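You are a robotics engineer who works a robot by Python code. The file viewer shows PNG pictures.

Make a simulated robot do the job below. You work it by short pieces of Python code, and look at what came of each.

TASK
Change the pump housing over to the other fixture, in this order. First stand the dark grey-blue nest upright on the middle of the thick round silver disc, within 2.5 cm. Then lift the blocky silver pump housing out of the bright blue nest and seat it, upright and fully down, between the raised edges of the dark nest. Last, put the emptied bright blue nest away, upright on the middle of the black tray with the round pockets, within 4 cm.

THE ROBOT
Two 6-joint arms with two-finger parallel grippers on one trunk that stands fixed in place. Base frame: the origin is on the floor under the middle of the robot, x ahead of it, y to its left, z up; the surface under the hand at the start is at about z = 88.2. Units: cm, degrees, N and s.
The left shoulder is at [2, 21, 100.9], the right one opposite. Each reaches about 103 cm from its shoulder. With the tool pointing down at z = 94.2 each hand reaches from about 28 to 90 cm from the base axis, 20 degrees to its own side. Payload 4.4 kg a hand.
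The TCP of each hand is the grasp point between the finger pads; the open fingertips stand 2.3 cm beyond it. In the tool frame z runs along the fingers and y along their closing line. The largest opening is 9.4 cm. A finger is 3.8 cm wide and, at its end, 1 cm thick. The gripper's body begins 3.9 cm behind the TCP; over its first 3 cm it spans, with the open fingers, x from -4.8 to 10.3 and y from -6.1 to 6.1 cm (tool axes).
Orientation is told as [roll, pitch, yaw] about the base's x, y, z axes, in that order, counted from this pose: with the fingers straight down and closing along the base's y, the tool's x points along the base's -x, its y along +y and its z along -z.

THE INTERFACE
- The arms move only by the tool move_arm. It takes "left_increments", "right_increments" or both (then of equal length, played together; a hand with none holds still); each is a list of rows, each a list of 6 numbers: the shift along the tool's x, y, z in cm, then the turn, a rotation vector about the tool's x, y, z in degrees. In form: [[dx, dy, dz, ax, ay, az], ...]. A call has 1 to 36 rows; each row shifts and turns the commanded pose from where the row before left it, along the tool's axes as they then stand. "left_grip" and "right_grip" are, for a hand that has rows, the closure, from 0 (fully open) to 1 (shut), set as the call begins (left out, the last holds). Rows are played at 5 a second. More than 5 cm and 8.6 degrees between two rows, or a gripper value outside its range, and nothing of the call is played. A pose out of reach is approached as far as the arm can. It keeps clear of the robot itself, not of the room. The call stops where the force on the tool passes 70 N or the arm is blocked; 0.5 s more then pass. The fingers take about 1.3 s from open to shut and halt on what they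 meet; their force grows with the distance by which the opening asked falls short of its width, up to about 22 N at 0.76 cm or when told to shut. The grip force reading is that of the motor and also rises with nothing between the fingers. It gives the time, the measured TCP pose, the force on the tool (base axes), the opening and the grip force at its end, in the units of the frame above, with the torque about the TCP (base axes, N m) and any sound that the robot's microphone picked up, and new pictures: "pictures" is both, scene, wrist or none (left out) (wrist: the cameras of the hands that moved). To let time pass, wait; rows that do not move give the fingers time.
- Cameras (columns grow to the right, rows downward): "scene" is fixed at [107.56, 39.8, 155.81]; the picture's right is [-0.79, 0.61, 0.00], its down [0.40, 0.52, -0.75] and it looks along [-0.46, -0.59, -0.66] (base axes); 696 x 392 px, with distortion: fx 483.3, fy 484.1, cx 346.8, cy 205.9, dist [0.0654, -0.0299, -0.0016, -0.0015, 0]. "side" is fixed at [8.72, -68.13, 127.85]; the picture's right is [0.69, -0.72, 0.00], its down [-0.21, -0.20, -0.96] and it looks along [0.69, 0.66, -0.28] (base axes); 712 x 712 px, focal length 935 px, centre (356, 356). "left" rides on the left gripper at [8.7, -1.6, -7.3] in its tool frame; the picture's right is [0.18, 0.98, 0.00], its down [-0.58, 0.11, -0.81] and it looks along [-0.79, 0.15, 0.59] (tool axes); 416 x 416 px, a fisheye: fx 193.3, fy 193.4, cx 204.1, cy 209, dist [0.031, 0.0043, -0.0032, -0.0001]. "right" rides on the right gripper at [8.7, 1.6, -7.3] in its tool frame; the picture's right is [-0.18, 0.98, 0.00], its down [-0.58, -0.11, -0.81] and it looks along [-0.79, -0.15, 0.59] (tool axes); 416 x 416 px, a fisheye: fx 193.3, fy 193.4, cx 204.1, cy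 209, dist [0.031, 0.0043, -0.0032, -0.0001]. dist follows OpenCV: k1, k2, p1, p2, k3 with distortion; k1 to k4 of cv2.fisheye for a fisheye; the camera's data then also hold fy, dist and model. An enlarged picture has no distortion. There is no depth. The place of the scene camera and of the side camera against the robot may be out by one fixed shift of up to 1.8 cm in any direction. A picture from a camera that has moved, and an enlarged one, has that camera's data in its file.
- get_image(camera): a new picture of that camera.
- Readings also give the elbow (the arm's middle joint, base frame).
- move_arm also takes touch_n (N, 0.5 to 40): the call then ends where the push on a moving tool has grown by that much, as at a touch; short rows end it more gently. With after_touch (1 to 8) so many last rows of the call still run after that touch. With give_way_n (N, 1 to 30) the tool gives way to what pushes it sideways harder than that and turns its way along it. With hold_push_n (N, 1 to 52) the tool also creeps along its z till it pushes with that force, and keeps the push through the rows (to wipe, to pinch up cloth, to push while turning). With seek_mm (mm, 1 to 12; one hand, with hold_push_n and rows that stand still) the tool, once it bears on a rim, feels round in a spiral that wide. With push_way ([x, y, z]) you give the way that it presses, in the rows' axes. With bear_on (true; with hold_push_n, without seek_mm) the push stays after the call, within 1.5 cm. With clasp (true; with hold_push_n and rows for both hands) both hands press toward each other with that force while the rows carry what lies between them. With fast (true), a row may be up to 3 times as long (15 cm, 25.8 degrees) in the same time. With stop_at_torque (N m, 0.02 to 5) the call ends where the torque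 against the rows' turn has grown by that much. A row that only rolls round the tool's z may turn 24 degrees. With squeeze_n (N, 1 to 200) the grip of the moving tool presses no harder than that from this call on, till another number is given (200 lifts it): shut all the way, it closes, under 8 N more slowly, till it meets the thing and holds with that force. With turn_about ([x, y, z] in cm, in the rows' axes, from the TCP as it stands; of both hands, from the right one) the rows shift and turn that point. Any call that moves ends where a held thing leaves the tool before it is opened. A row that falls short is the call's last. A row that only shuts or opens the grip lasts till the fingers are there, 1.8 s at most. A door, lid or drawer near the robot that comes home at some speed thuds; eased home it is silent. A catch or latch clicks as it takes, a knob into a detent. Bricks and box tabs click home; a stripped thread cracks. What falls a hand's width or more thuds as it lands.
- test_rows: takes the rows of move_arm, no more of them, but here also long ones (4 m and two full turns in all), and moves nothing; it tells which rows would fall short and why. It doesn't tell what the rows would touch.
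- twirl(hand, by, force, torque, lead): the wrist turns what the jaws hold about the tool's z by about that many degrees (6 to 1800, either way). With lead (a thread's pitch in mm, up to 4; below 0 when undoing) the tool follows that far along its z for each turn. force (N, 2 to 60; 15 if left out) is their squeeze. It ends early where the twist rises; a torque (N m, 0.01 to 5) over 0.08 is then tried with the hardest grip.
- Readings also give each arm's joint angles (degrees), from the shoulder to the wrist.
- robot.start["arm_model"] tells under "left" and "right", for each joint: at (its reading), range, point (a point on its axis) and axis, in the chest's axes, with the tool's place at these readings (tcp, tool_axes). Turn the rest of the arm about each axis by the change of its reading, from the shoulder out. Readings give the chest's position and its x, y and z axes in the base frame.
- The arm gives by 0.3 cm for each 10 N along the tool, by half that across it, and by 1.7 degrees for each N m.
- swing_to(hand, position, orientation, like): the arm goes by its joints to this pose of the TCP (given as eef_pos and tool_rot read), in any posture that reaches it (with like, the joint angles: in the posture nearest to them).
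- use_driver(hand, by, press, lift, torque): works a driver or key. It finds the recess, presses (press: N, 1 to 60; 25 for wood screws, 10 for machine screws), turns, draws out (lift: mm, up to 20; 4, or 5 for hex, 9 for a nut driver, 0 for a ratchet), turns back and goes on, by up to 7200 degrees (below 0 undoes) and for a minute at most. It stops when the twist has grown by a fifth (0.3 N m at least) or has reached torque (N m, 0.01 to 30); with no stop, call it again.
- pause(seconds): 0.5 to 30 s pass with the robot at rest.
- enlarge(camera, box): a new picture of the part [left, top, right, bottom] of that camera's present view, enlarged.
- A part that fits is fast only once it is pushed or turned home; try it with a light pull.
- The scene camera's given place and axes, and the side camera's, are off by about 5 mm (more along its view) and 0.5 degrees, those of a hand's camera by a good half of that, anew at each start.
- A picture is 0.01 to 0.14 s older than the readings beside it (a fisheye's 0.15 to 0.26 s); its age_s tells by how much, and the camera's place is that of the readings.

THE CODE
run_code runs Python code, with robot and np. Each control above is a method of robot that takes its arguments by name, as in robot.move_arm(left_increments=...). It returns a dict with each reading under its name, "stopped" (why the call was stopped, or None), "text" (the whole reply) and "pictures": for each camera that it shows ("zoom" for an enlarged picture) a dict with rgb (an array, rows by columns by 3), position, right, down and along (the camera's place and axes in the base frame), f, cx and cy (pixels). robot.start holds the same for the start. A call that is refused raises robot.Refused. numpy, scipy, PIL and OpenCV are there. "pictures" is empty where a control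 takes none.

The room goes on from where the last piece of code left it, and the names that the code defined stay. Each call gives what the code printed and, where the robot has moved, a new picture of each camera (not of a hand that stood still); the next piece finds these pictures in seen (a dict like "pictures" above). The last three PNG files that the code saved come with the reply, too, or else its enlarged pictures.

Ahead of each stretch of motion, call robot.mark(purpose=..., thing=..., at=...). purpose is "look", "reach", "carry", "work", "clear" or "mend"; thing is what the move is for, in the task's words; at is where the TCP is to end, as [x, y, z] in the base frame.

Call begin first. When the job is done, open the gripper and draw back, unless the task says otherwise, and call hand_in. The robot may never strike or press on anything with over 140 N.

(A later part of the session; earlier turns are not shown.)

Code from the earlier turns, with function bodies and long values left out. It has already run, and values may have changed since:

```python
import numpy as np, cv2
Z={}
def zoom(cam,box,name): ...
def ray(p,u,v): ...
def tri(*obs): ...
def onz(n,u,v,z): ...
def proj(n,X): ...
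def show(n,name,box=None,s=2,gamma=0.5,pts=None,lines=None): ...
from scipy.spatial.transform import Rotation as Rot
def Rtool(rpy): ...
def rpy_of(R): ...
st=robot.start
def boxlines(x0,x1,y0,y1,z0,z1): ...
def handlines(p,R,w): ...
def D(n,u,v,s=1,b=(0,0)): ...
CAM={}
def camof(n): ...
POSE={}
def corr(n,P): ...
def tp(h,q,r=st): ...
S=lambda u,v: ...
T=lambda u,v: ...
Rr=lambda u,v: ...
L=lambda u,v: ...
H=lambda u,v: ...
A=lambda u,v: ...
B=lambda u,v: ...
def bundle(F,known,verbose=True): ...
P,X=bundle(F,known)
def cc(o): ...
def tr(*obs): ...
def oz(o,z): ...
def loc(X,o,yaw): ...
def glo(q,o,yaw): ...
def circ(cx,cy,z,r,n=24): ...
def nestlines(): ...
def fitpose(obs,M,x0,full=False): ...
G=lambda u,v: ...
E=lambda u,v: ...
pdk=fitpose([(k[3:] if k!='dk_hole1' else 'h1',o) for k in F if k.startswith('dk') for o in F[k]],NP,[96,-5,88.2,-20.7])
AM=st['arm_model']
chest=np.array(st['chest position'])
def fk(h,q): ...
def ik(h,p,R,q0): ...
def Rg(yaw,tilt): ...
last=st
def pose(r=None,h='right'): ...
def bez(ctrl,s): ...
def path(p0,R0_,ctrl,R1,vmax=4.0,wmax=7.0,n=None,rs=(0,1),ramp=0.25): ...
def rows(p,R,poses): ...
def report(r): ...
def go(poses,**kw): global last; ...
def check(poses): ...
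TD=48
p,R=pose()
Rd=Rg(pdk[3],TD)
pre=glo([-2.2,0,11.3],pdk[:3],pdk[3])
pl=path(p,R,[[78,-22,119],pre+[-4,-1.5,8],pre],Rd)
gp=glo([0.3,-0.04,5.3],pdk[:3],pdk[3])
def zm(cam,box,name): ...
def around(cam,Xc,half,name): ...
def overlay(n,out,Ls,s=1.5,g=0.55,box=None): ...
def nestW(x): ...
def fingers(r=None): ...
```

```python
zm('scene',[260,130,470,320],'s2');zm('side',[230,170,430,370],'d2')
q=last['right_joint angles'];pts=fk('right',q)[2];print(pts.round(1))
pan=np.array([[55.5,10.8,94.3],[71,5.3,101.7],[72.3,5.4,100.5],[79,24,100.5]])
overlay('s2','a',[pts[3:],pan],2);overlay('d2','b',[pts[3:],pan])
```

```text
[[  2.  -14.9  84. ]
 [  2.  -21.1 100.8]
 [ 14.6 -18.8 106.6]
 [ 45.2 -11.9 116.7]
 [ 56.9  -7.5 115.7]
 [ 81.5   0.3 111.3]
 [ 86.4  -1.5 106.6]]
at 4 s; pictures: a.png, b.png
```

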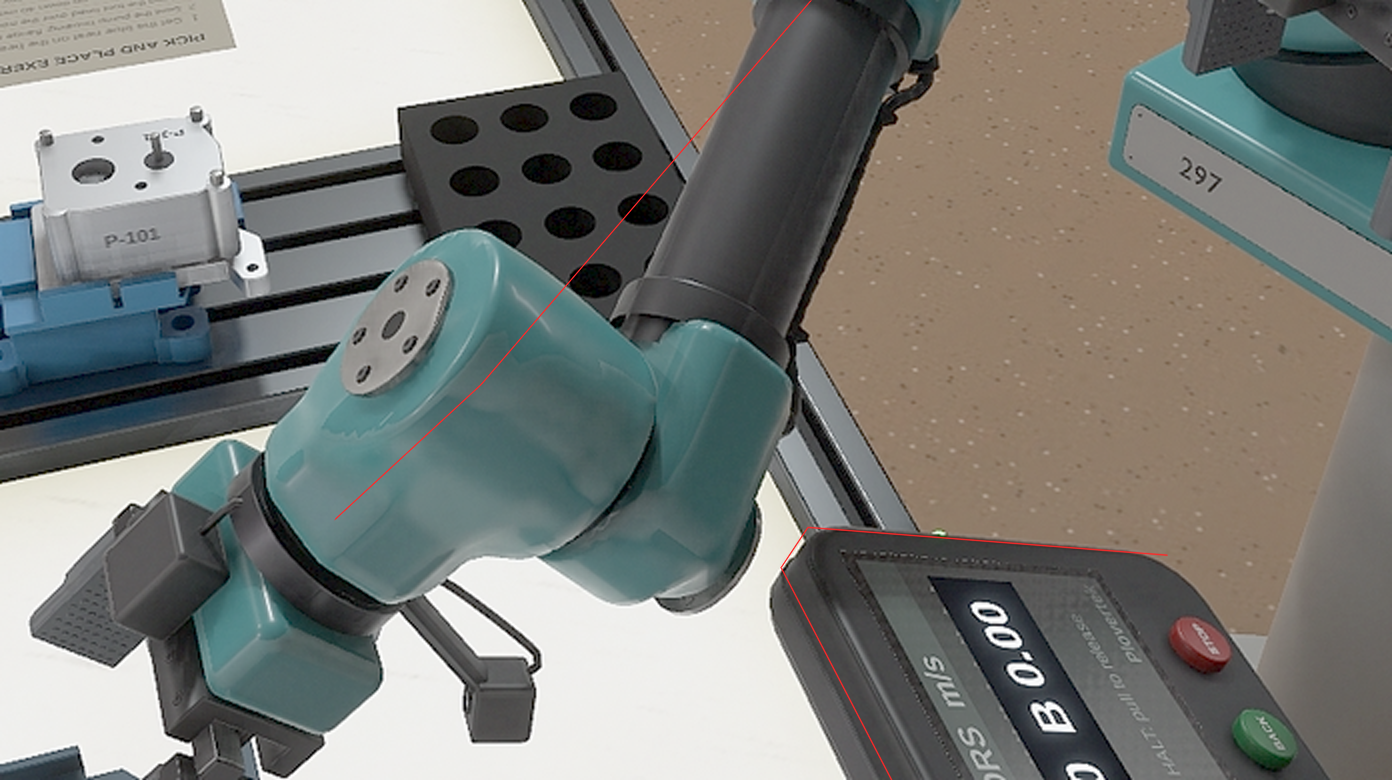

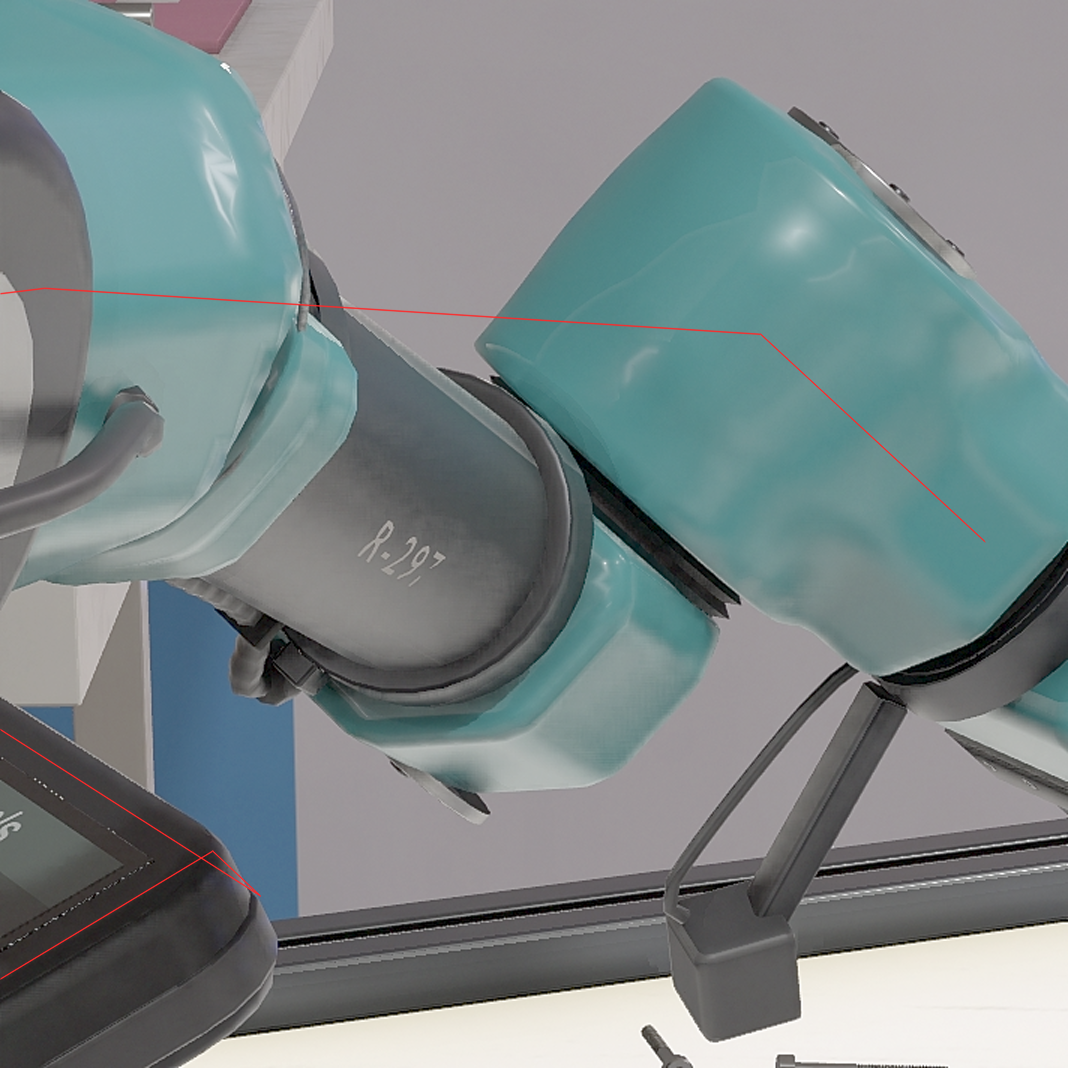

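```python
def fkf(h,q):
    m=AM[h];R=np.eye(3);t=np.zeros(3);pts=[];axs=[]
    for i in range(7):
        pt=np.array(m['point'][i]);pts.append(R@pt+t+chest);ax=np.array(m['axis'][i]);axs.append(R@ax)
        if np.linalg.norm(ax)<.5: continue
        Ri=Rot.from_rotvec(ax/np.linalg.norm(ax)*np.radians(q[i]-m['at'][i])).as_matrix()
        t=t+R@(pt-Ri@pt);R=R@Ri
    return np.array(pts),np.array(axs)
def foreframe(q):
    pts,ax=fkf('right',q);f=(pts[5]-pts[4]);f/=np.linalg.norm(f);a=ax[5]/np.linalg.norm(ax[5]);return pts[5],np.stack([f,a,np.cross(f,a)],1)
w,Ff=foreframe(last['right_joint angles']);print(w,Ff.T.round(2))
for nm,a,b in[('cap',(710,560),(440,790)),('collar',(705,335),(445,545)),('topcap',(395,325),(880,190))]:
    x=tr(D('s2',*a,2),D('d2',*b,1.5));print(nm,x,(Ff.T@(x[0]-w)).round(1))
def sph(c,r,n):
    cam=corr(n,P);d=c-cam['position'];d/=np.linalg.norm(d);u=np.cross(d,[0,0,1]);u/=np.linalg.norm(u);v=np.cross(d,u);a=np.linspace(0,2*np.pi,40)
    return c+r*(np.outer(np.cos(a),u)+np.outer(np.sin(a),v))
SP=[((0,7.5,0),4.2),((-4,7,0),3.9),((-8,5.8,0),3.9),((-13,4.3,0),3.6),((-19,2.5,0),3.6),((0,9,0),2.8)]
for n,o,s in(('s2','a',2),('d2','b',1.5)): overlay(n,o,[sph(w+Ff@np.array(c,float),r_,n) for c,r_ in SP],s)
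```

```text
[ 81.51106994   0.28996949 111.26379214] [[ 0.94  0.3  -0.17]
 [-0.55  0.41 -0.73]
 [-0.15  0.78  0.55]]
cap (array([ 75.54,   4.31, 102.24]), [0.55, 0.55]) [-2.9 11.5 -0.9]
collar (array([ 72.34,   0.31, 108.32]), [0.3, 0.3]) [-8.1  7.2 -0.2]
topcap (array([ 83.66,  -1.03, 114.05]), [0.04, 0.04]) [ 1.1 -3.8  0.2]
at 4 s; pictures: a.png, b.png
```

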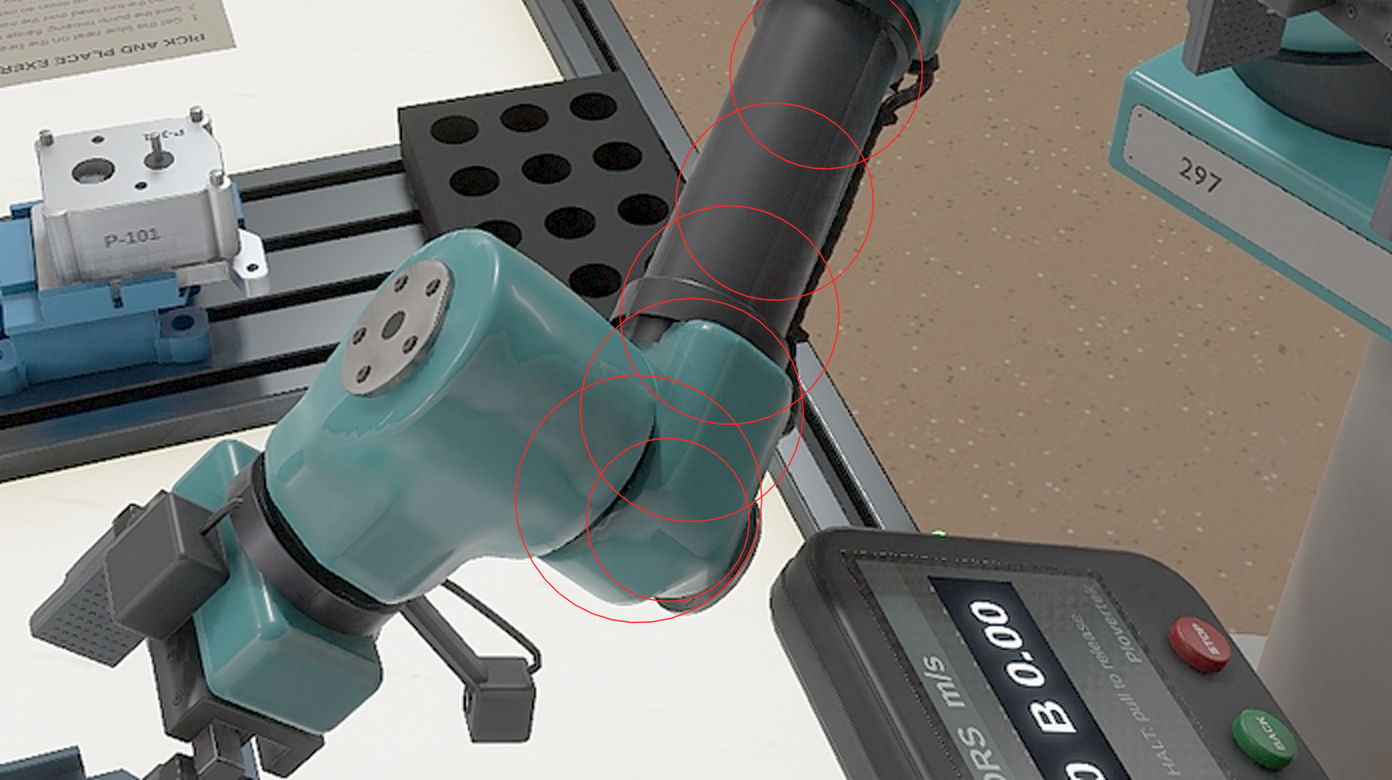

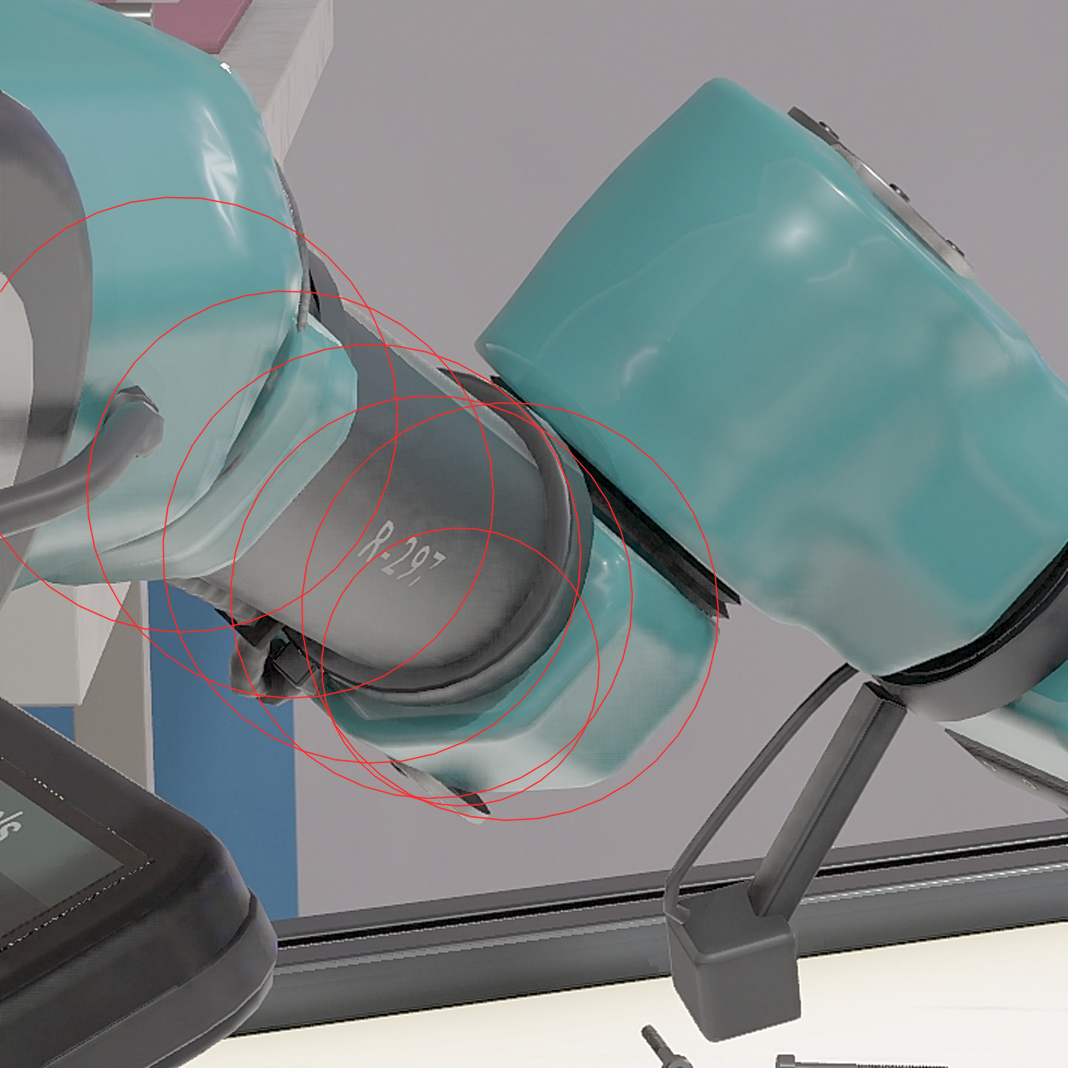

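```python
c0=np.array([70.62,6.72,101.39]);pu=c0-[59.93,10.69,96.27];pu/=np.linalg.norm(pu);pv=np.array([76.85,23.42,101.27])-c0;pv-=pu*(pv@pu);pv/=np.linalg.norm(pv);pn=np.cross(pu,pv);PF=np.stack([pu,pv,pn],1)
lo=np.array([-17.5,-2.0,-3.3]);hi=np.array([1.6,25,0.2])
PL=[l@PF.T+c0 for l in boxlines(lo[0],hi[0],lo[1],hi[1],lo[2],hi[2])]
overlay('s2','a',PL,2);overlay('d_pan','b',PL)
SP=[((0,7.5,0),4.2),((-2,7.3,0),4.0),((-4,7,0),3.9),((-6,6.4,0),3.9),((-8,5.8,0),3.9),((-10.5,5,0),3.7),((-13,4.3,0),3.6),((-16,3.4,0),3.6),((-19,2.5,0),3.6),((-1,9,0),2.8),((-8,9,0),1.3)]
def gap(q):
    w,Ff=foreframe(q);o=[]
    for c,r_ in SP:
        x=PF.T@(w+Ff@np.array(c,float)-c0);o.append(np.linalg.norm(x-np.clip(x,lo,hi))-r_)
    return round(min(o),1),int(np.argmin(o)),round(min((w+Ff@np.array(c,float))[2]-r_ for c,r_ in SP),1)
def check(poses):
    q=last['right_joint angles']
    for p,R in poses:
        q,e=ik('right',p,R,q);print(p.round(1),q.round(0),round(e,2),'gap',gap(q))
check(path(pre,Rd,[gp],Rd,n=6))
for t in(44,45,46,50): check([(gp,Rg(pdk[3],t))])
pdisc=np.array([83.92,-14.14,90.26]);yT=-22.0
oT=glo([-1.35,0,0],pdisc,yT);gT=glo([0.3,-0.04,5.3],oT,yT)
print('carry');check(path(gp,Rd,[gp+[0,-1,7],gT+[0,0,7],gT],Rg(yT,TD),n=12))
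```

```text
[94.1 -4.3 99. ] [-18.  71.   0.  48. -72.  44.  78.] 0.0 gap (np.float64(1.7), 2, np.float64(101.1))
[94.6 -4.5 97.8] [-17.  73.   0.  47. -72.  44.  78.] 0.0 gap (np.float64(1.3), 2, np.float64(99.9))
[95.1 -4.7 96.5] [-17.  75.   0.  45. -72.  44.  78.] 0.0 gap (np.float64(0.9), 3, np.float64(98.7))
[95.6 -4.9 95.2] [-16.  76.   0.  42. -72.  44.  77.] 0.0 gap (np.float64(0.7), 3, np.float64(97.4))
[96.1 -5.1 94. ] [-16.  78.   0.  40. -71.  43.  75.] 0.0 gap (np.float64(0.5), 3, np.float64(96.3))
[96.3 -5.1 93.5] [-16.  79.   0.  39. -71.  43.  75.] 0.0 gap (np.float64(0.5), 3, np.float64(95.8))
[96.3 -5.1 93.5] [-17.  84.   0.  25. -58.  49.  61.] 0.0 gap (np.float64(0.0), 10, np.float64(97.5))
[96.3 -5.1 93.5] [-16.  82.   0.  31. -62.  47.  66.] 0.0 gap (np.float64(-0.1), 10, np.float64(97.0))
[96.3 -5.1 93.5] [-16.  81.   0.  34. -65.  46.  69.] 0.0 gap (np.float64(0.1), 10, np.float64(96.6))
[96.3 -5.1 93.5] [-15.  78.   0.  42. -76.  42.  80.] 0.0 gap (np.float64(0.4), 3, np.float64(95.0))
carry
[96.2 -5.2 94.1] [-16.  79.   0.  39. -70.  44.  74.] 0.0 gap (np.float64(0.7), 4, np.float64(96.3))
[96.  -5.6 95.3] [-16.  77.   0.  41. -71.  44.  75.] 0.0 gap (np.float64(1.2), 3, np.float64(97.5))
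[95.  -6.3 96.9] [-16.  73.   0.  47. -73.  43.  79.] 0.0 gap (np.float64(2.2), 2, np.float64(99.1))
[93.6 -7.3 98.2] [-16.  68.   0.  56. -77.  42.  83.] 0.0 gap (np.float64(3.0), 9, np.float64(100.3))
[91.8 -8.4 99.2] [-15.  64.   0.  63. -81.  41.  88.] 0.0 gap (np.float64(3.6), 0, np.float64(101.2))
[90.  -9.6 99.7] [-15.  60.   0.  70. -85.  40.  93.] 0.0 gap (np.float64(4.6), 0, np.float64(101.8))
[ 88.1 -10.7  99.9] [-14.  57.   0.  76. -89.  39.  98.] 0.0 gap (np.float64(6.1), 0, np.float64(102.0))
[ 86.2 -11.9  99.6] [-13.  54.   0.  82. -93.  39. 103.] 0.0 gap (np.float64(7.8), 0, np.float64(101.9))
[ 84.4 -12.9  98.8] [-12.  52.   0.  87. -98.  39. 108.] 0.0 gap (np.float64(9.7), 0, np.float64(101.1))
[ 83.3 -13.6  97.3] [ -11.   51.    0.   91. -102.   39.  113.] 0.0 gap (np.float64(11.0), 0, np.float64(99.8))
[ 83.  -13.8  96.1] [ -10.   52.    0.   92. -105.   39.  115.] 0.0 gap (np.float64(11.4), 0, np.float64(98.7))
[ 82.9 -13.8  95.6] [ -10.   52.    0.   92. -106.   39.  116.] 0.0 gap (np.float64(11.5), 0, np.float64(98.2))
at 4 s; pictures: a.png, b.png
```

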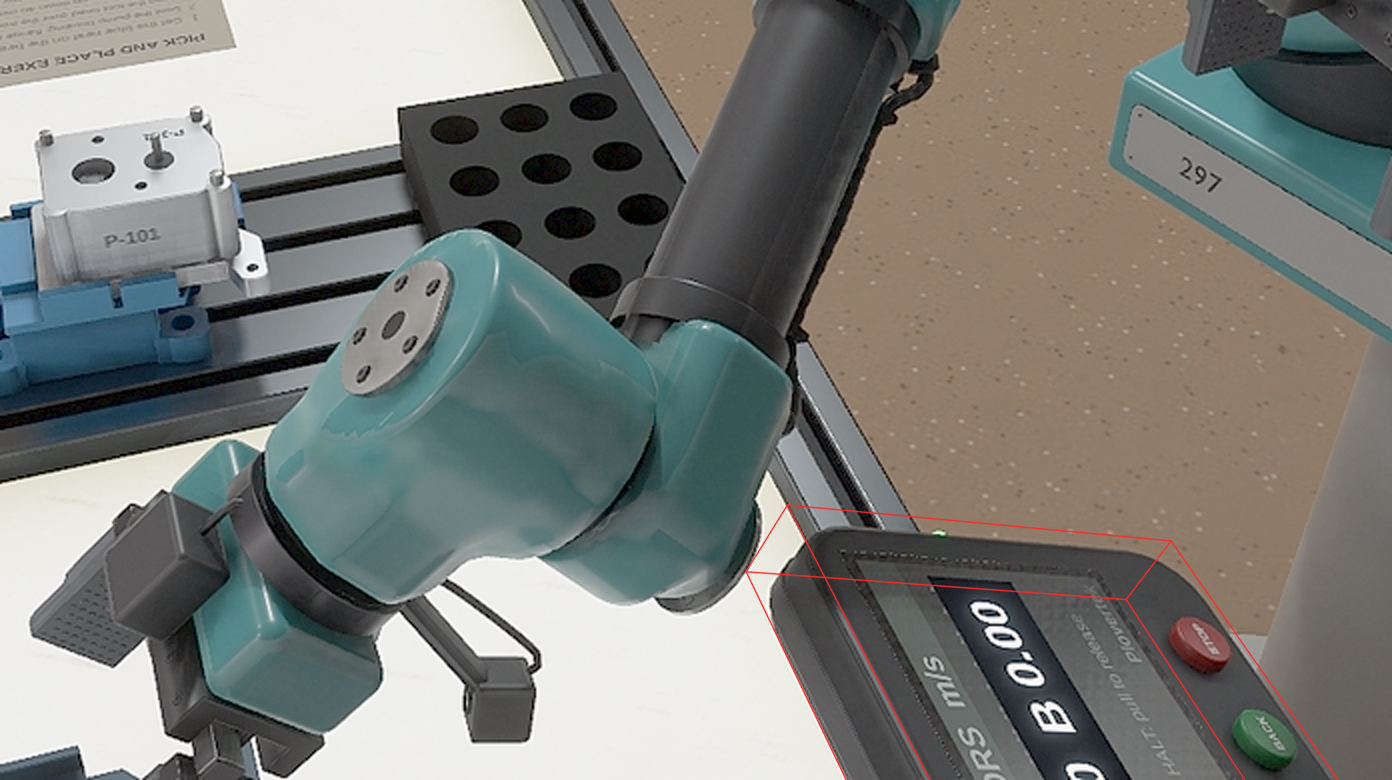

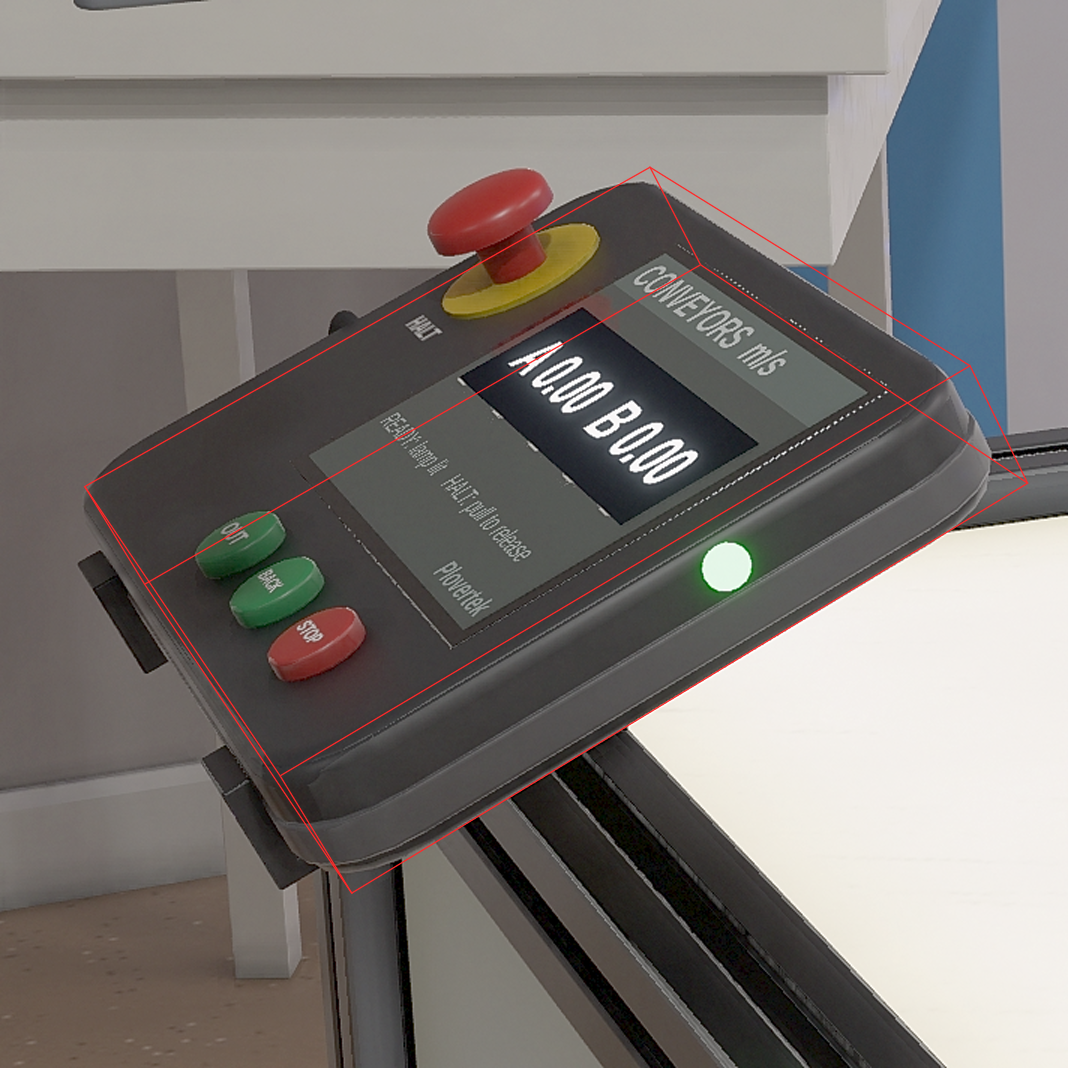

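```python
for yw in(-20.7,-17,-15,-13):
    for t in(46,48):
        for lx in(0.3,0.8):
            g=glo([lx,-0.04,5.4],pdk[:3],pdk[3]);print(yw,t,lx,end=' ');check([(g,Rg(yw,t))])
# clearance of open pads from lips in nest frame
for yw in(-17,-15,-13):
    g=glo([0.5,0,5.4],pdk[:3],pdk[3]);R=Rg(yw,47)
    print(yw,[loc(g+R@np.array([x,y,z]),pdk,pdk[3]).tolist() for y in(-4.7,4.7) for x,z in((-1.9,2.3),(1.9,2.3),(1.9,-2.6))])
```

```text
-20.7 46 0.3 [96.3 -5.1 93.6] [-16.  81.   0.  34. -65.  46.  69.] 0.0 gap (np.float64(0.1), 10, np.float64(96.7))
-20.7 46 0.8 [96.7 -5.3 93.6] [-16.  84.   0.  25. -61.  48.  63.] 0.0 gap (np.float64(-0.1), 10, np.float64(96.9))
-20.7 48 0.3 [96.3 -5.1 93.6] [-16.  79.   0.  38. -71.  43.  75.] 0.0 gap (np.float64(0.5), 3, np.float64(95.9))
-20.7 48 0.8 [96.7 -5.3 93.6] [-16.  81.   0.  34. -68.  44.  71.] 0.0 gap (np.float64(0.4), 10, np.float64(96.0))
-17 46 0.3 [96.3 -5.1 93.6] [-16.  78.   0.  38. -66.  42.  68.] 0.0 gap (np.float64(1.1), 4, np.float64(96.7))
-17 46 0.8 [96.7 -5.3 93.6] [-16.  80.   0.  34. -63.  43.  64.] 0.0 gap (np.float64(0.7), 10, np.float64(96.8))
-17 48 0.3 [96.3 -5.1 93.6] [-15.  77.   0.  42. -72.  40.  74.] 0.0 gap (np.float64(1.1), 3, np.float64(95.9))
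-17 48 0.8 [96.7 -5.3 93.6] [-15.  79.   0.  39. -69.  40.  71.] 0.0 gap (np.float64(1.2), 3, np.float64(96.0))
-15 46 0.3 [96.3 -5.1 93.6] [-16.  78.   0.  40. -66.  40.  67.] 0.0 gap (np.float64(1.4), 3, np.float64(96.7))
-15 46 0.8 [96.7 -5.3 93.6] [-16.  79.   0.  36. -63.  41.  64.] 0.0 gap (np.float64(1.3), 10, np.float64(96.8))
-15 48 0.3 [96.3 -5.1 93.6] [-15.  76.   0.  44. -72.  38.  73.] 0.0 gap (np.float64(1.4), 3, np.float64(95.9))
-15 48 0.8 [96.7 -5.3 93.6] [-15.  78.   0.  41. -70.  38.  70.] 0.0 gap (np.float64(1.5), 3, np.float64(96.0))
-13 46 0.3 [96.3 -5.1 93.6] [-15.  77.   0.  42. -66.  38.  66.] 0.0 gap (np.float64(1.7), 3, np.float64(96.8))
-13 46 0.8 [96.7 -5.3 93.6] [-15.  78.   0.  38. -63.  39.  63.] 0.0 gap (np.float64(1.7), 10, np.float64(96.9))
-13 48 0.3 [96.3 -5.1 93.6] [-15.  76.   0.  45. -72.  36.  72.] 0.0 gap (np.float64(1.7), 2, np.float64(95.9))
-13 48 0.8 [96.7 -5.3 93.6] [-15.  77.   0.  42. -70.  37.  69.] 0.0 gap (np.float64(1.8), 3, np.float64(96.0))
-17 [[3.78, -4.5, 93.42], [1.19, -4.67, 90.64], [-2.39, -4.9, 93.98], [3.17, 4.88, 93.42], [0.58, 4.72, 90.64], [-2.99, 4.48, 93.98]]
-15 [[3.93, -4.38, 93.42], [1.35, -4.64, 90.64], [-2.21, -4.99, 93.98], [3.0, 4.97, 93.42], [0.42, 4.72, 90.64], [-3.15, 4.36, 93.98]]
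-13 [[4.08, -4.26, 93.42], [1.51, -4.61, 90.64], [-2.04, -5.09, 93.98], [2.82, 5.06, 93.42], [0.25, 4.71, 90.64], [-3.3, 4.23, 93.98]]
at 4 s; pictures: none, as the robot has not moved
```

```python
gp=glo([0.5,0.0,5.4],pdk[:3],pdk[3]);Rd=Rg(-15.5,47)
p,R=pose()
robot.mark(purpose='reach',thing='dark grey-blue nest',at=[float(x) for x in gp])
r=go(path(p,R,[gp+[-0.7,0.25,3],gp],Rd,n=8,rs=(0,0.6)),right_grip=0)
around('scene',[95,-5,94],45,'s3');around('side',[90,-3,94],100,'d3');zm('right',[90,40,330,280],'r3')
overlay('s3','a',fingers()+nestW(pdk),2);overlay('d3','b',fingers()+nestW(pdk));overlay('r3','c',fingers()+nestW(pdk),2.5)
```

```text
clock: 5.9
left_eef_pos: [52.06, 10.33, 116.02]
left_tool_rot: [0.0, -0.2, -14.3]
left_wrist_force: [-0.3, 0.5, -0.2]
left_wrist_torque: [-0.05, 0.02, -0.02]
left_gripper_width: 9.43
left_grip_force: 0.1
left_joint angles: [-30.1, 19.7, 0.0, 104.2, -18.7, 67.5, 24.8]
left_elbow: [18.94, 26.34, 144.19]
right_eef_pos: [96.55, -5.2, 93.6]
right_tool_rot: [-0.3, -47.3, -15.2]
right_wrist_force: [-0.1, 0.6, -0.4]
right_wrist_torque: [-0.02, 0.02, -0.05]
right_gripper_width: 9.4
right_grip_force: 0.0
right_joint angles: [-15.3, 78.1, 0.0, 39.6, -68.2, 39.6, 69.1]
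right_elbow: [46.84, -11.35, 110.36]
right joints allow a turn about the tool's z of: [100.0, -240.0]
chest position: [0.05, -0.09, 100.81]
chest axes: [[1.0, 0.0, -0.0001], [0.0, 1.0, 0.0], [0.0001, 0.0, 1.0]]
at 6 s; pictures: scene, right, side, a.png, b.png, c.png
```

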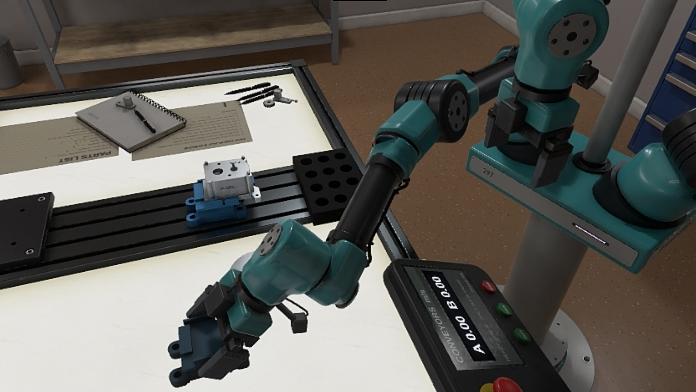

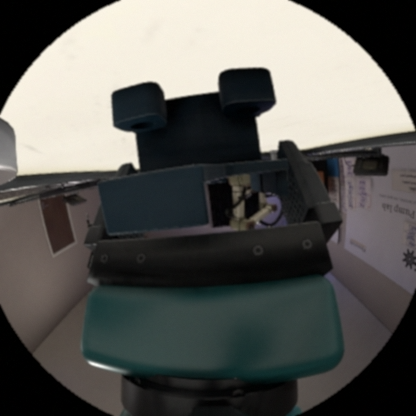

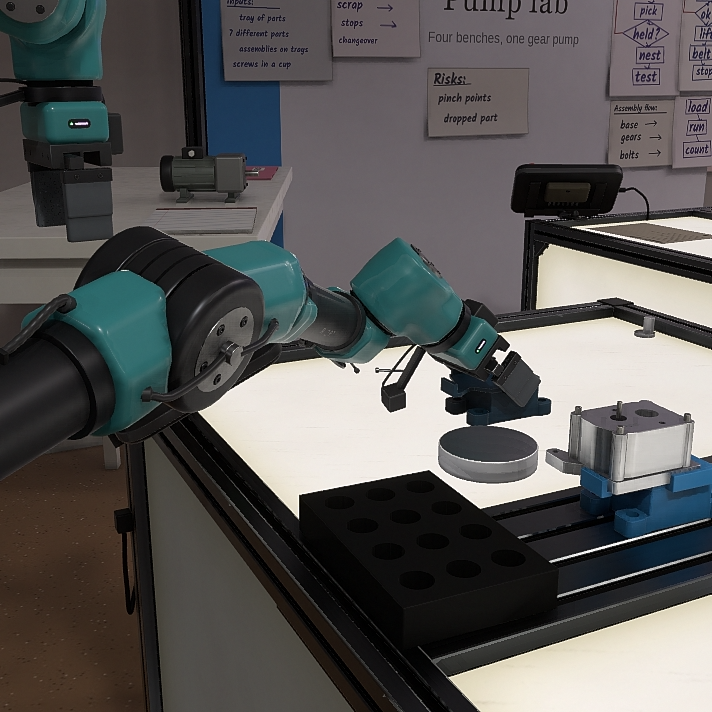

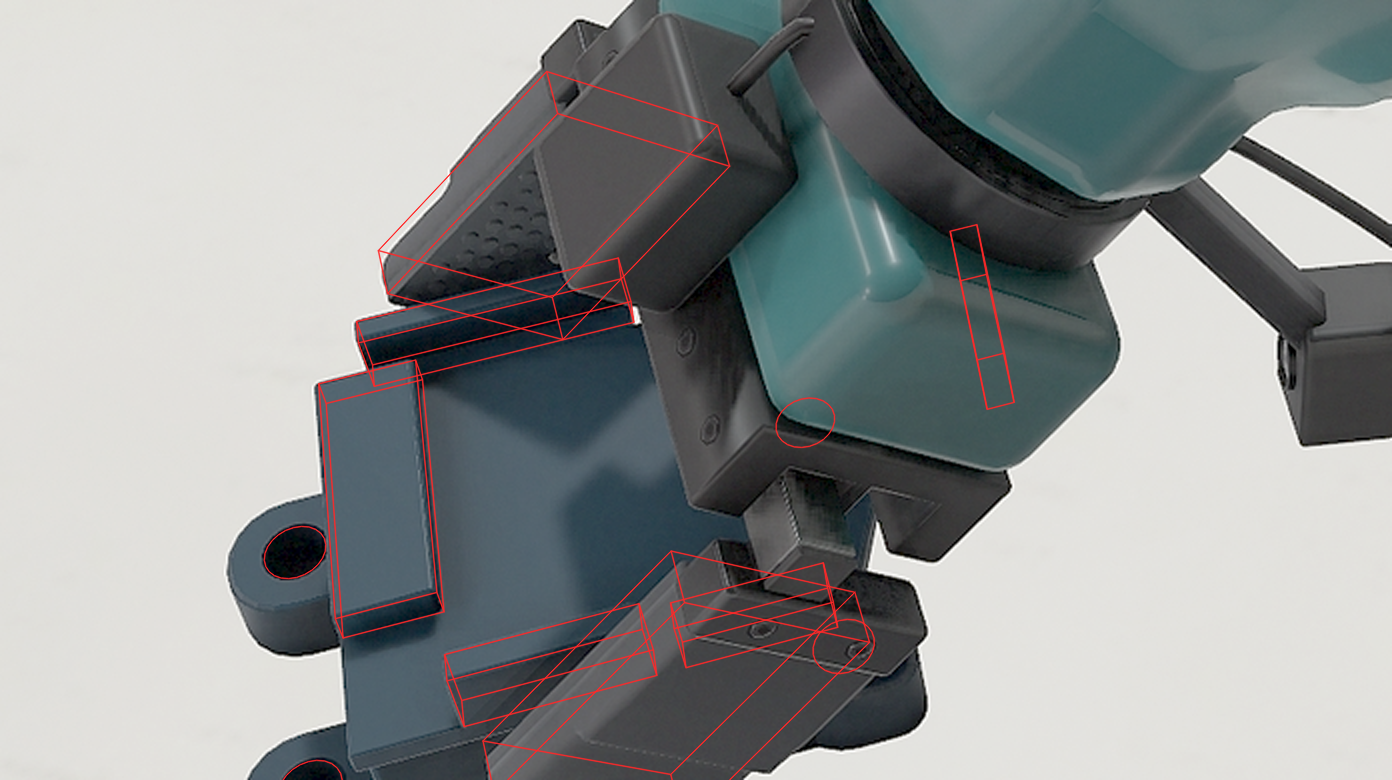

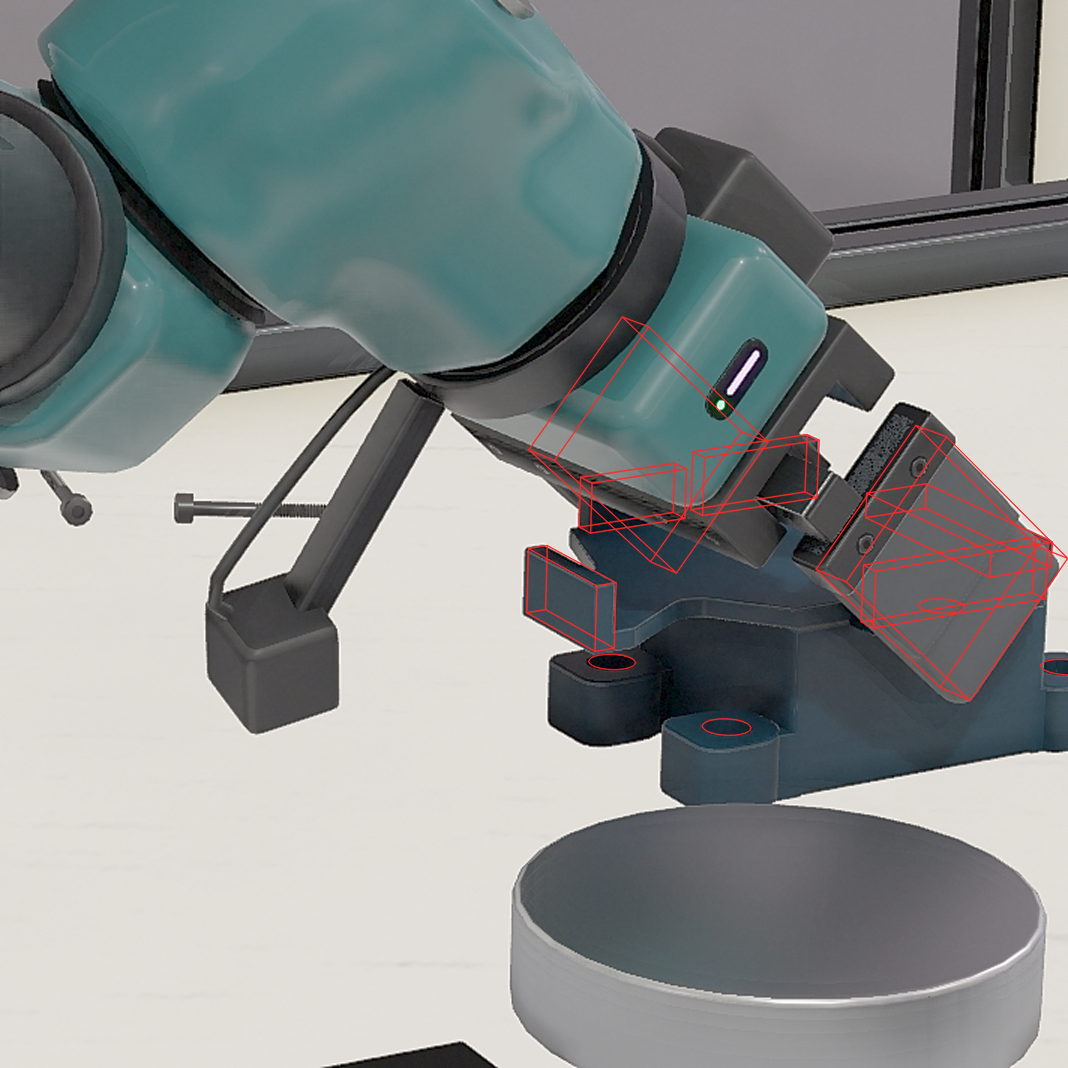

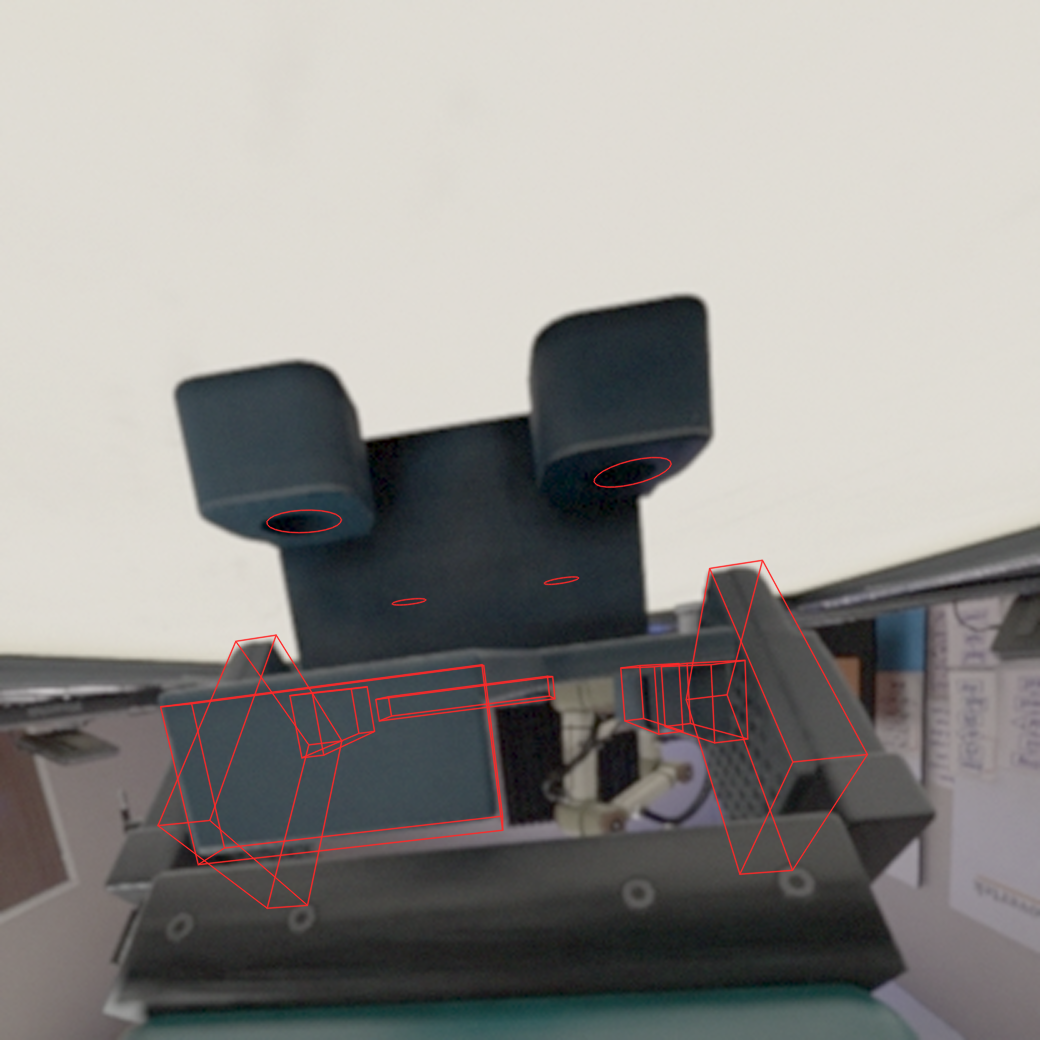

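```python
r=robot.move_arm(right_increments=[[0,0,0,0,0,0]],right_grip=1);last=r;print(r['text'])
around('scene',[97,-5,93],45,'s4');around('side',[96,-5,92],65,'d4');zm('right',[90,40,330,280],'r4')
g1=pose()
pk=np.array([*glo([-0.5,0,0],[*g1[0][:2],88.2],-15.3),-15.3])
overlay('s4','a',nestW(pk),2);overlay('d4','b',nestW(pk));overlay('r4','c',fingers()+nestW(pk),2.5)
```

```text
clock: 7.4
left_eef_pos: [52.06, 10.33, 116.02]
left_tool_rot: [0.0, -0.2, -14.3]
left_wrist_force: [0.0, 0.0, 0.1]
left_mean force: [-0.19, -0.04, 0.09]
left_wrist_torque: [0.0, -0.02, 0.0]
left_gripper_width: 9.43
left_grip_force: 0.0
left_joint angles: [-30.1, 19.7, 0.0, 104.2, -18.7, 67.5, 24.8]
left_elbow: [18.94, 26.34, 144.19]
right_eef_pos: [96.46, -5.11, 93.66]
right_tool_rot: [-0.3, -46.9, -15.2]
right_wrist_force: [0.8, -0.1, 0.1]
right_mean force: [0.03, 0.0, 0.65]
right_wrist_torque: [0.07, 0.1, 0.02]
right_gripper_width: 8.09
right_grip_force: 22.0
right_joint angles: [-15.4, 78.2, 0.0, 39.2, -67.1, 39.9, 68.1]
right_elbow: [46.69, -11.5, 110.13]
right joints allow a turn about the tool's z of: [100.0, -240.0]
chest position: [0.04, -0.09, 100.81]
chest axes: [[1.0, -0.0001, 0.0], [0.0001, 1.0, 0.0], [0.0, 0.0, 1.0]]
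at 7 s; pictures: scene, right, side, a.png, b.png, c.png
```

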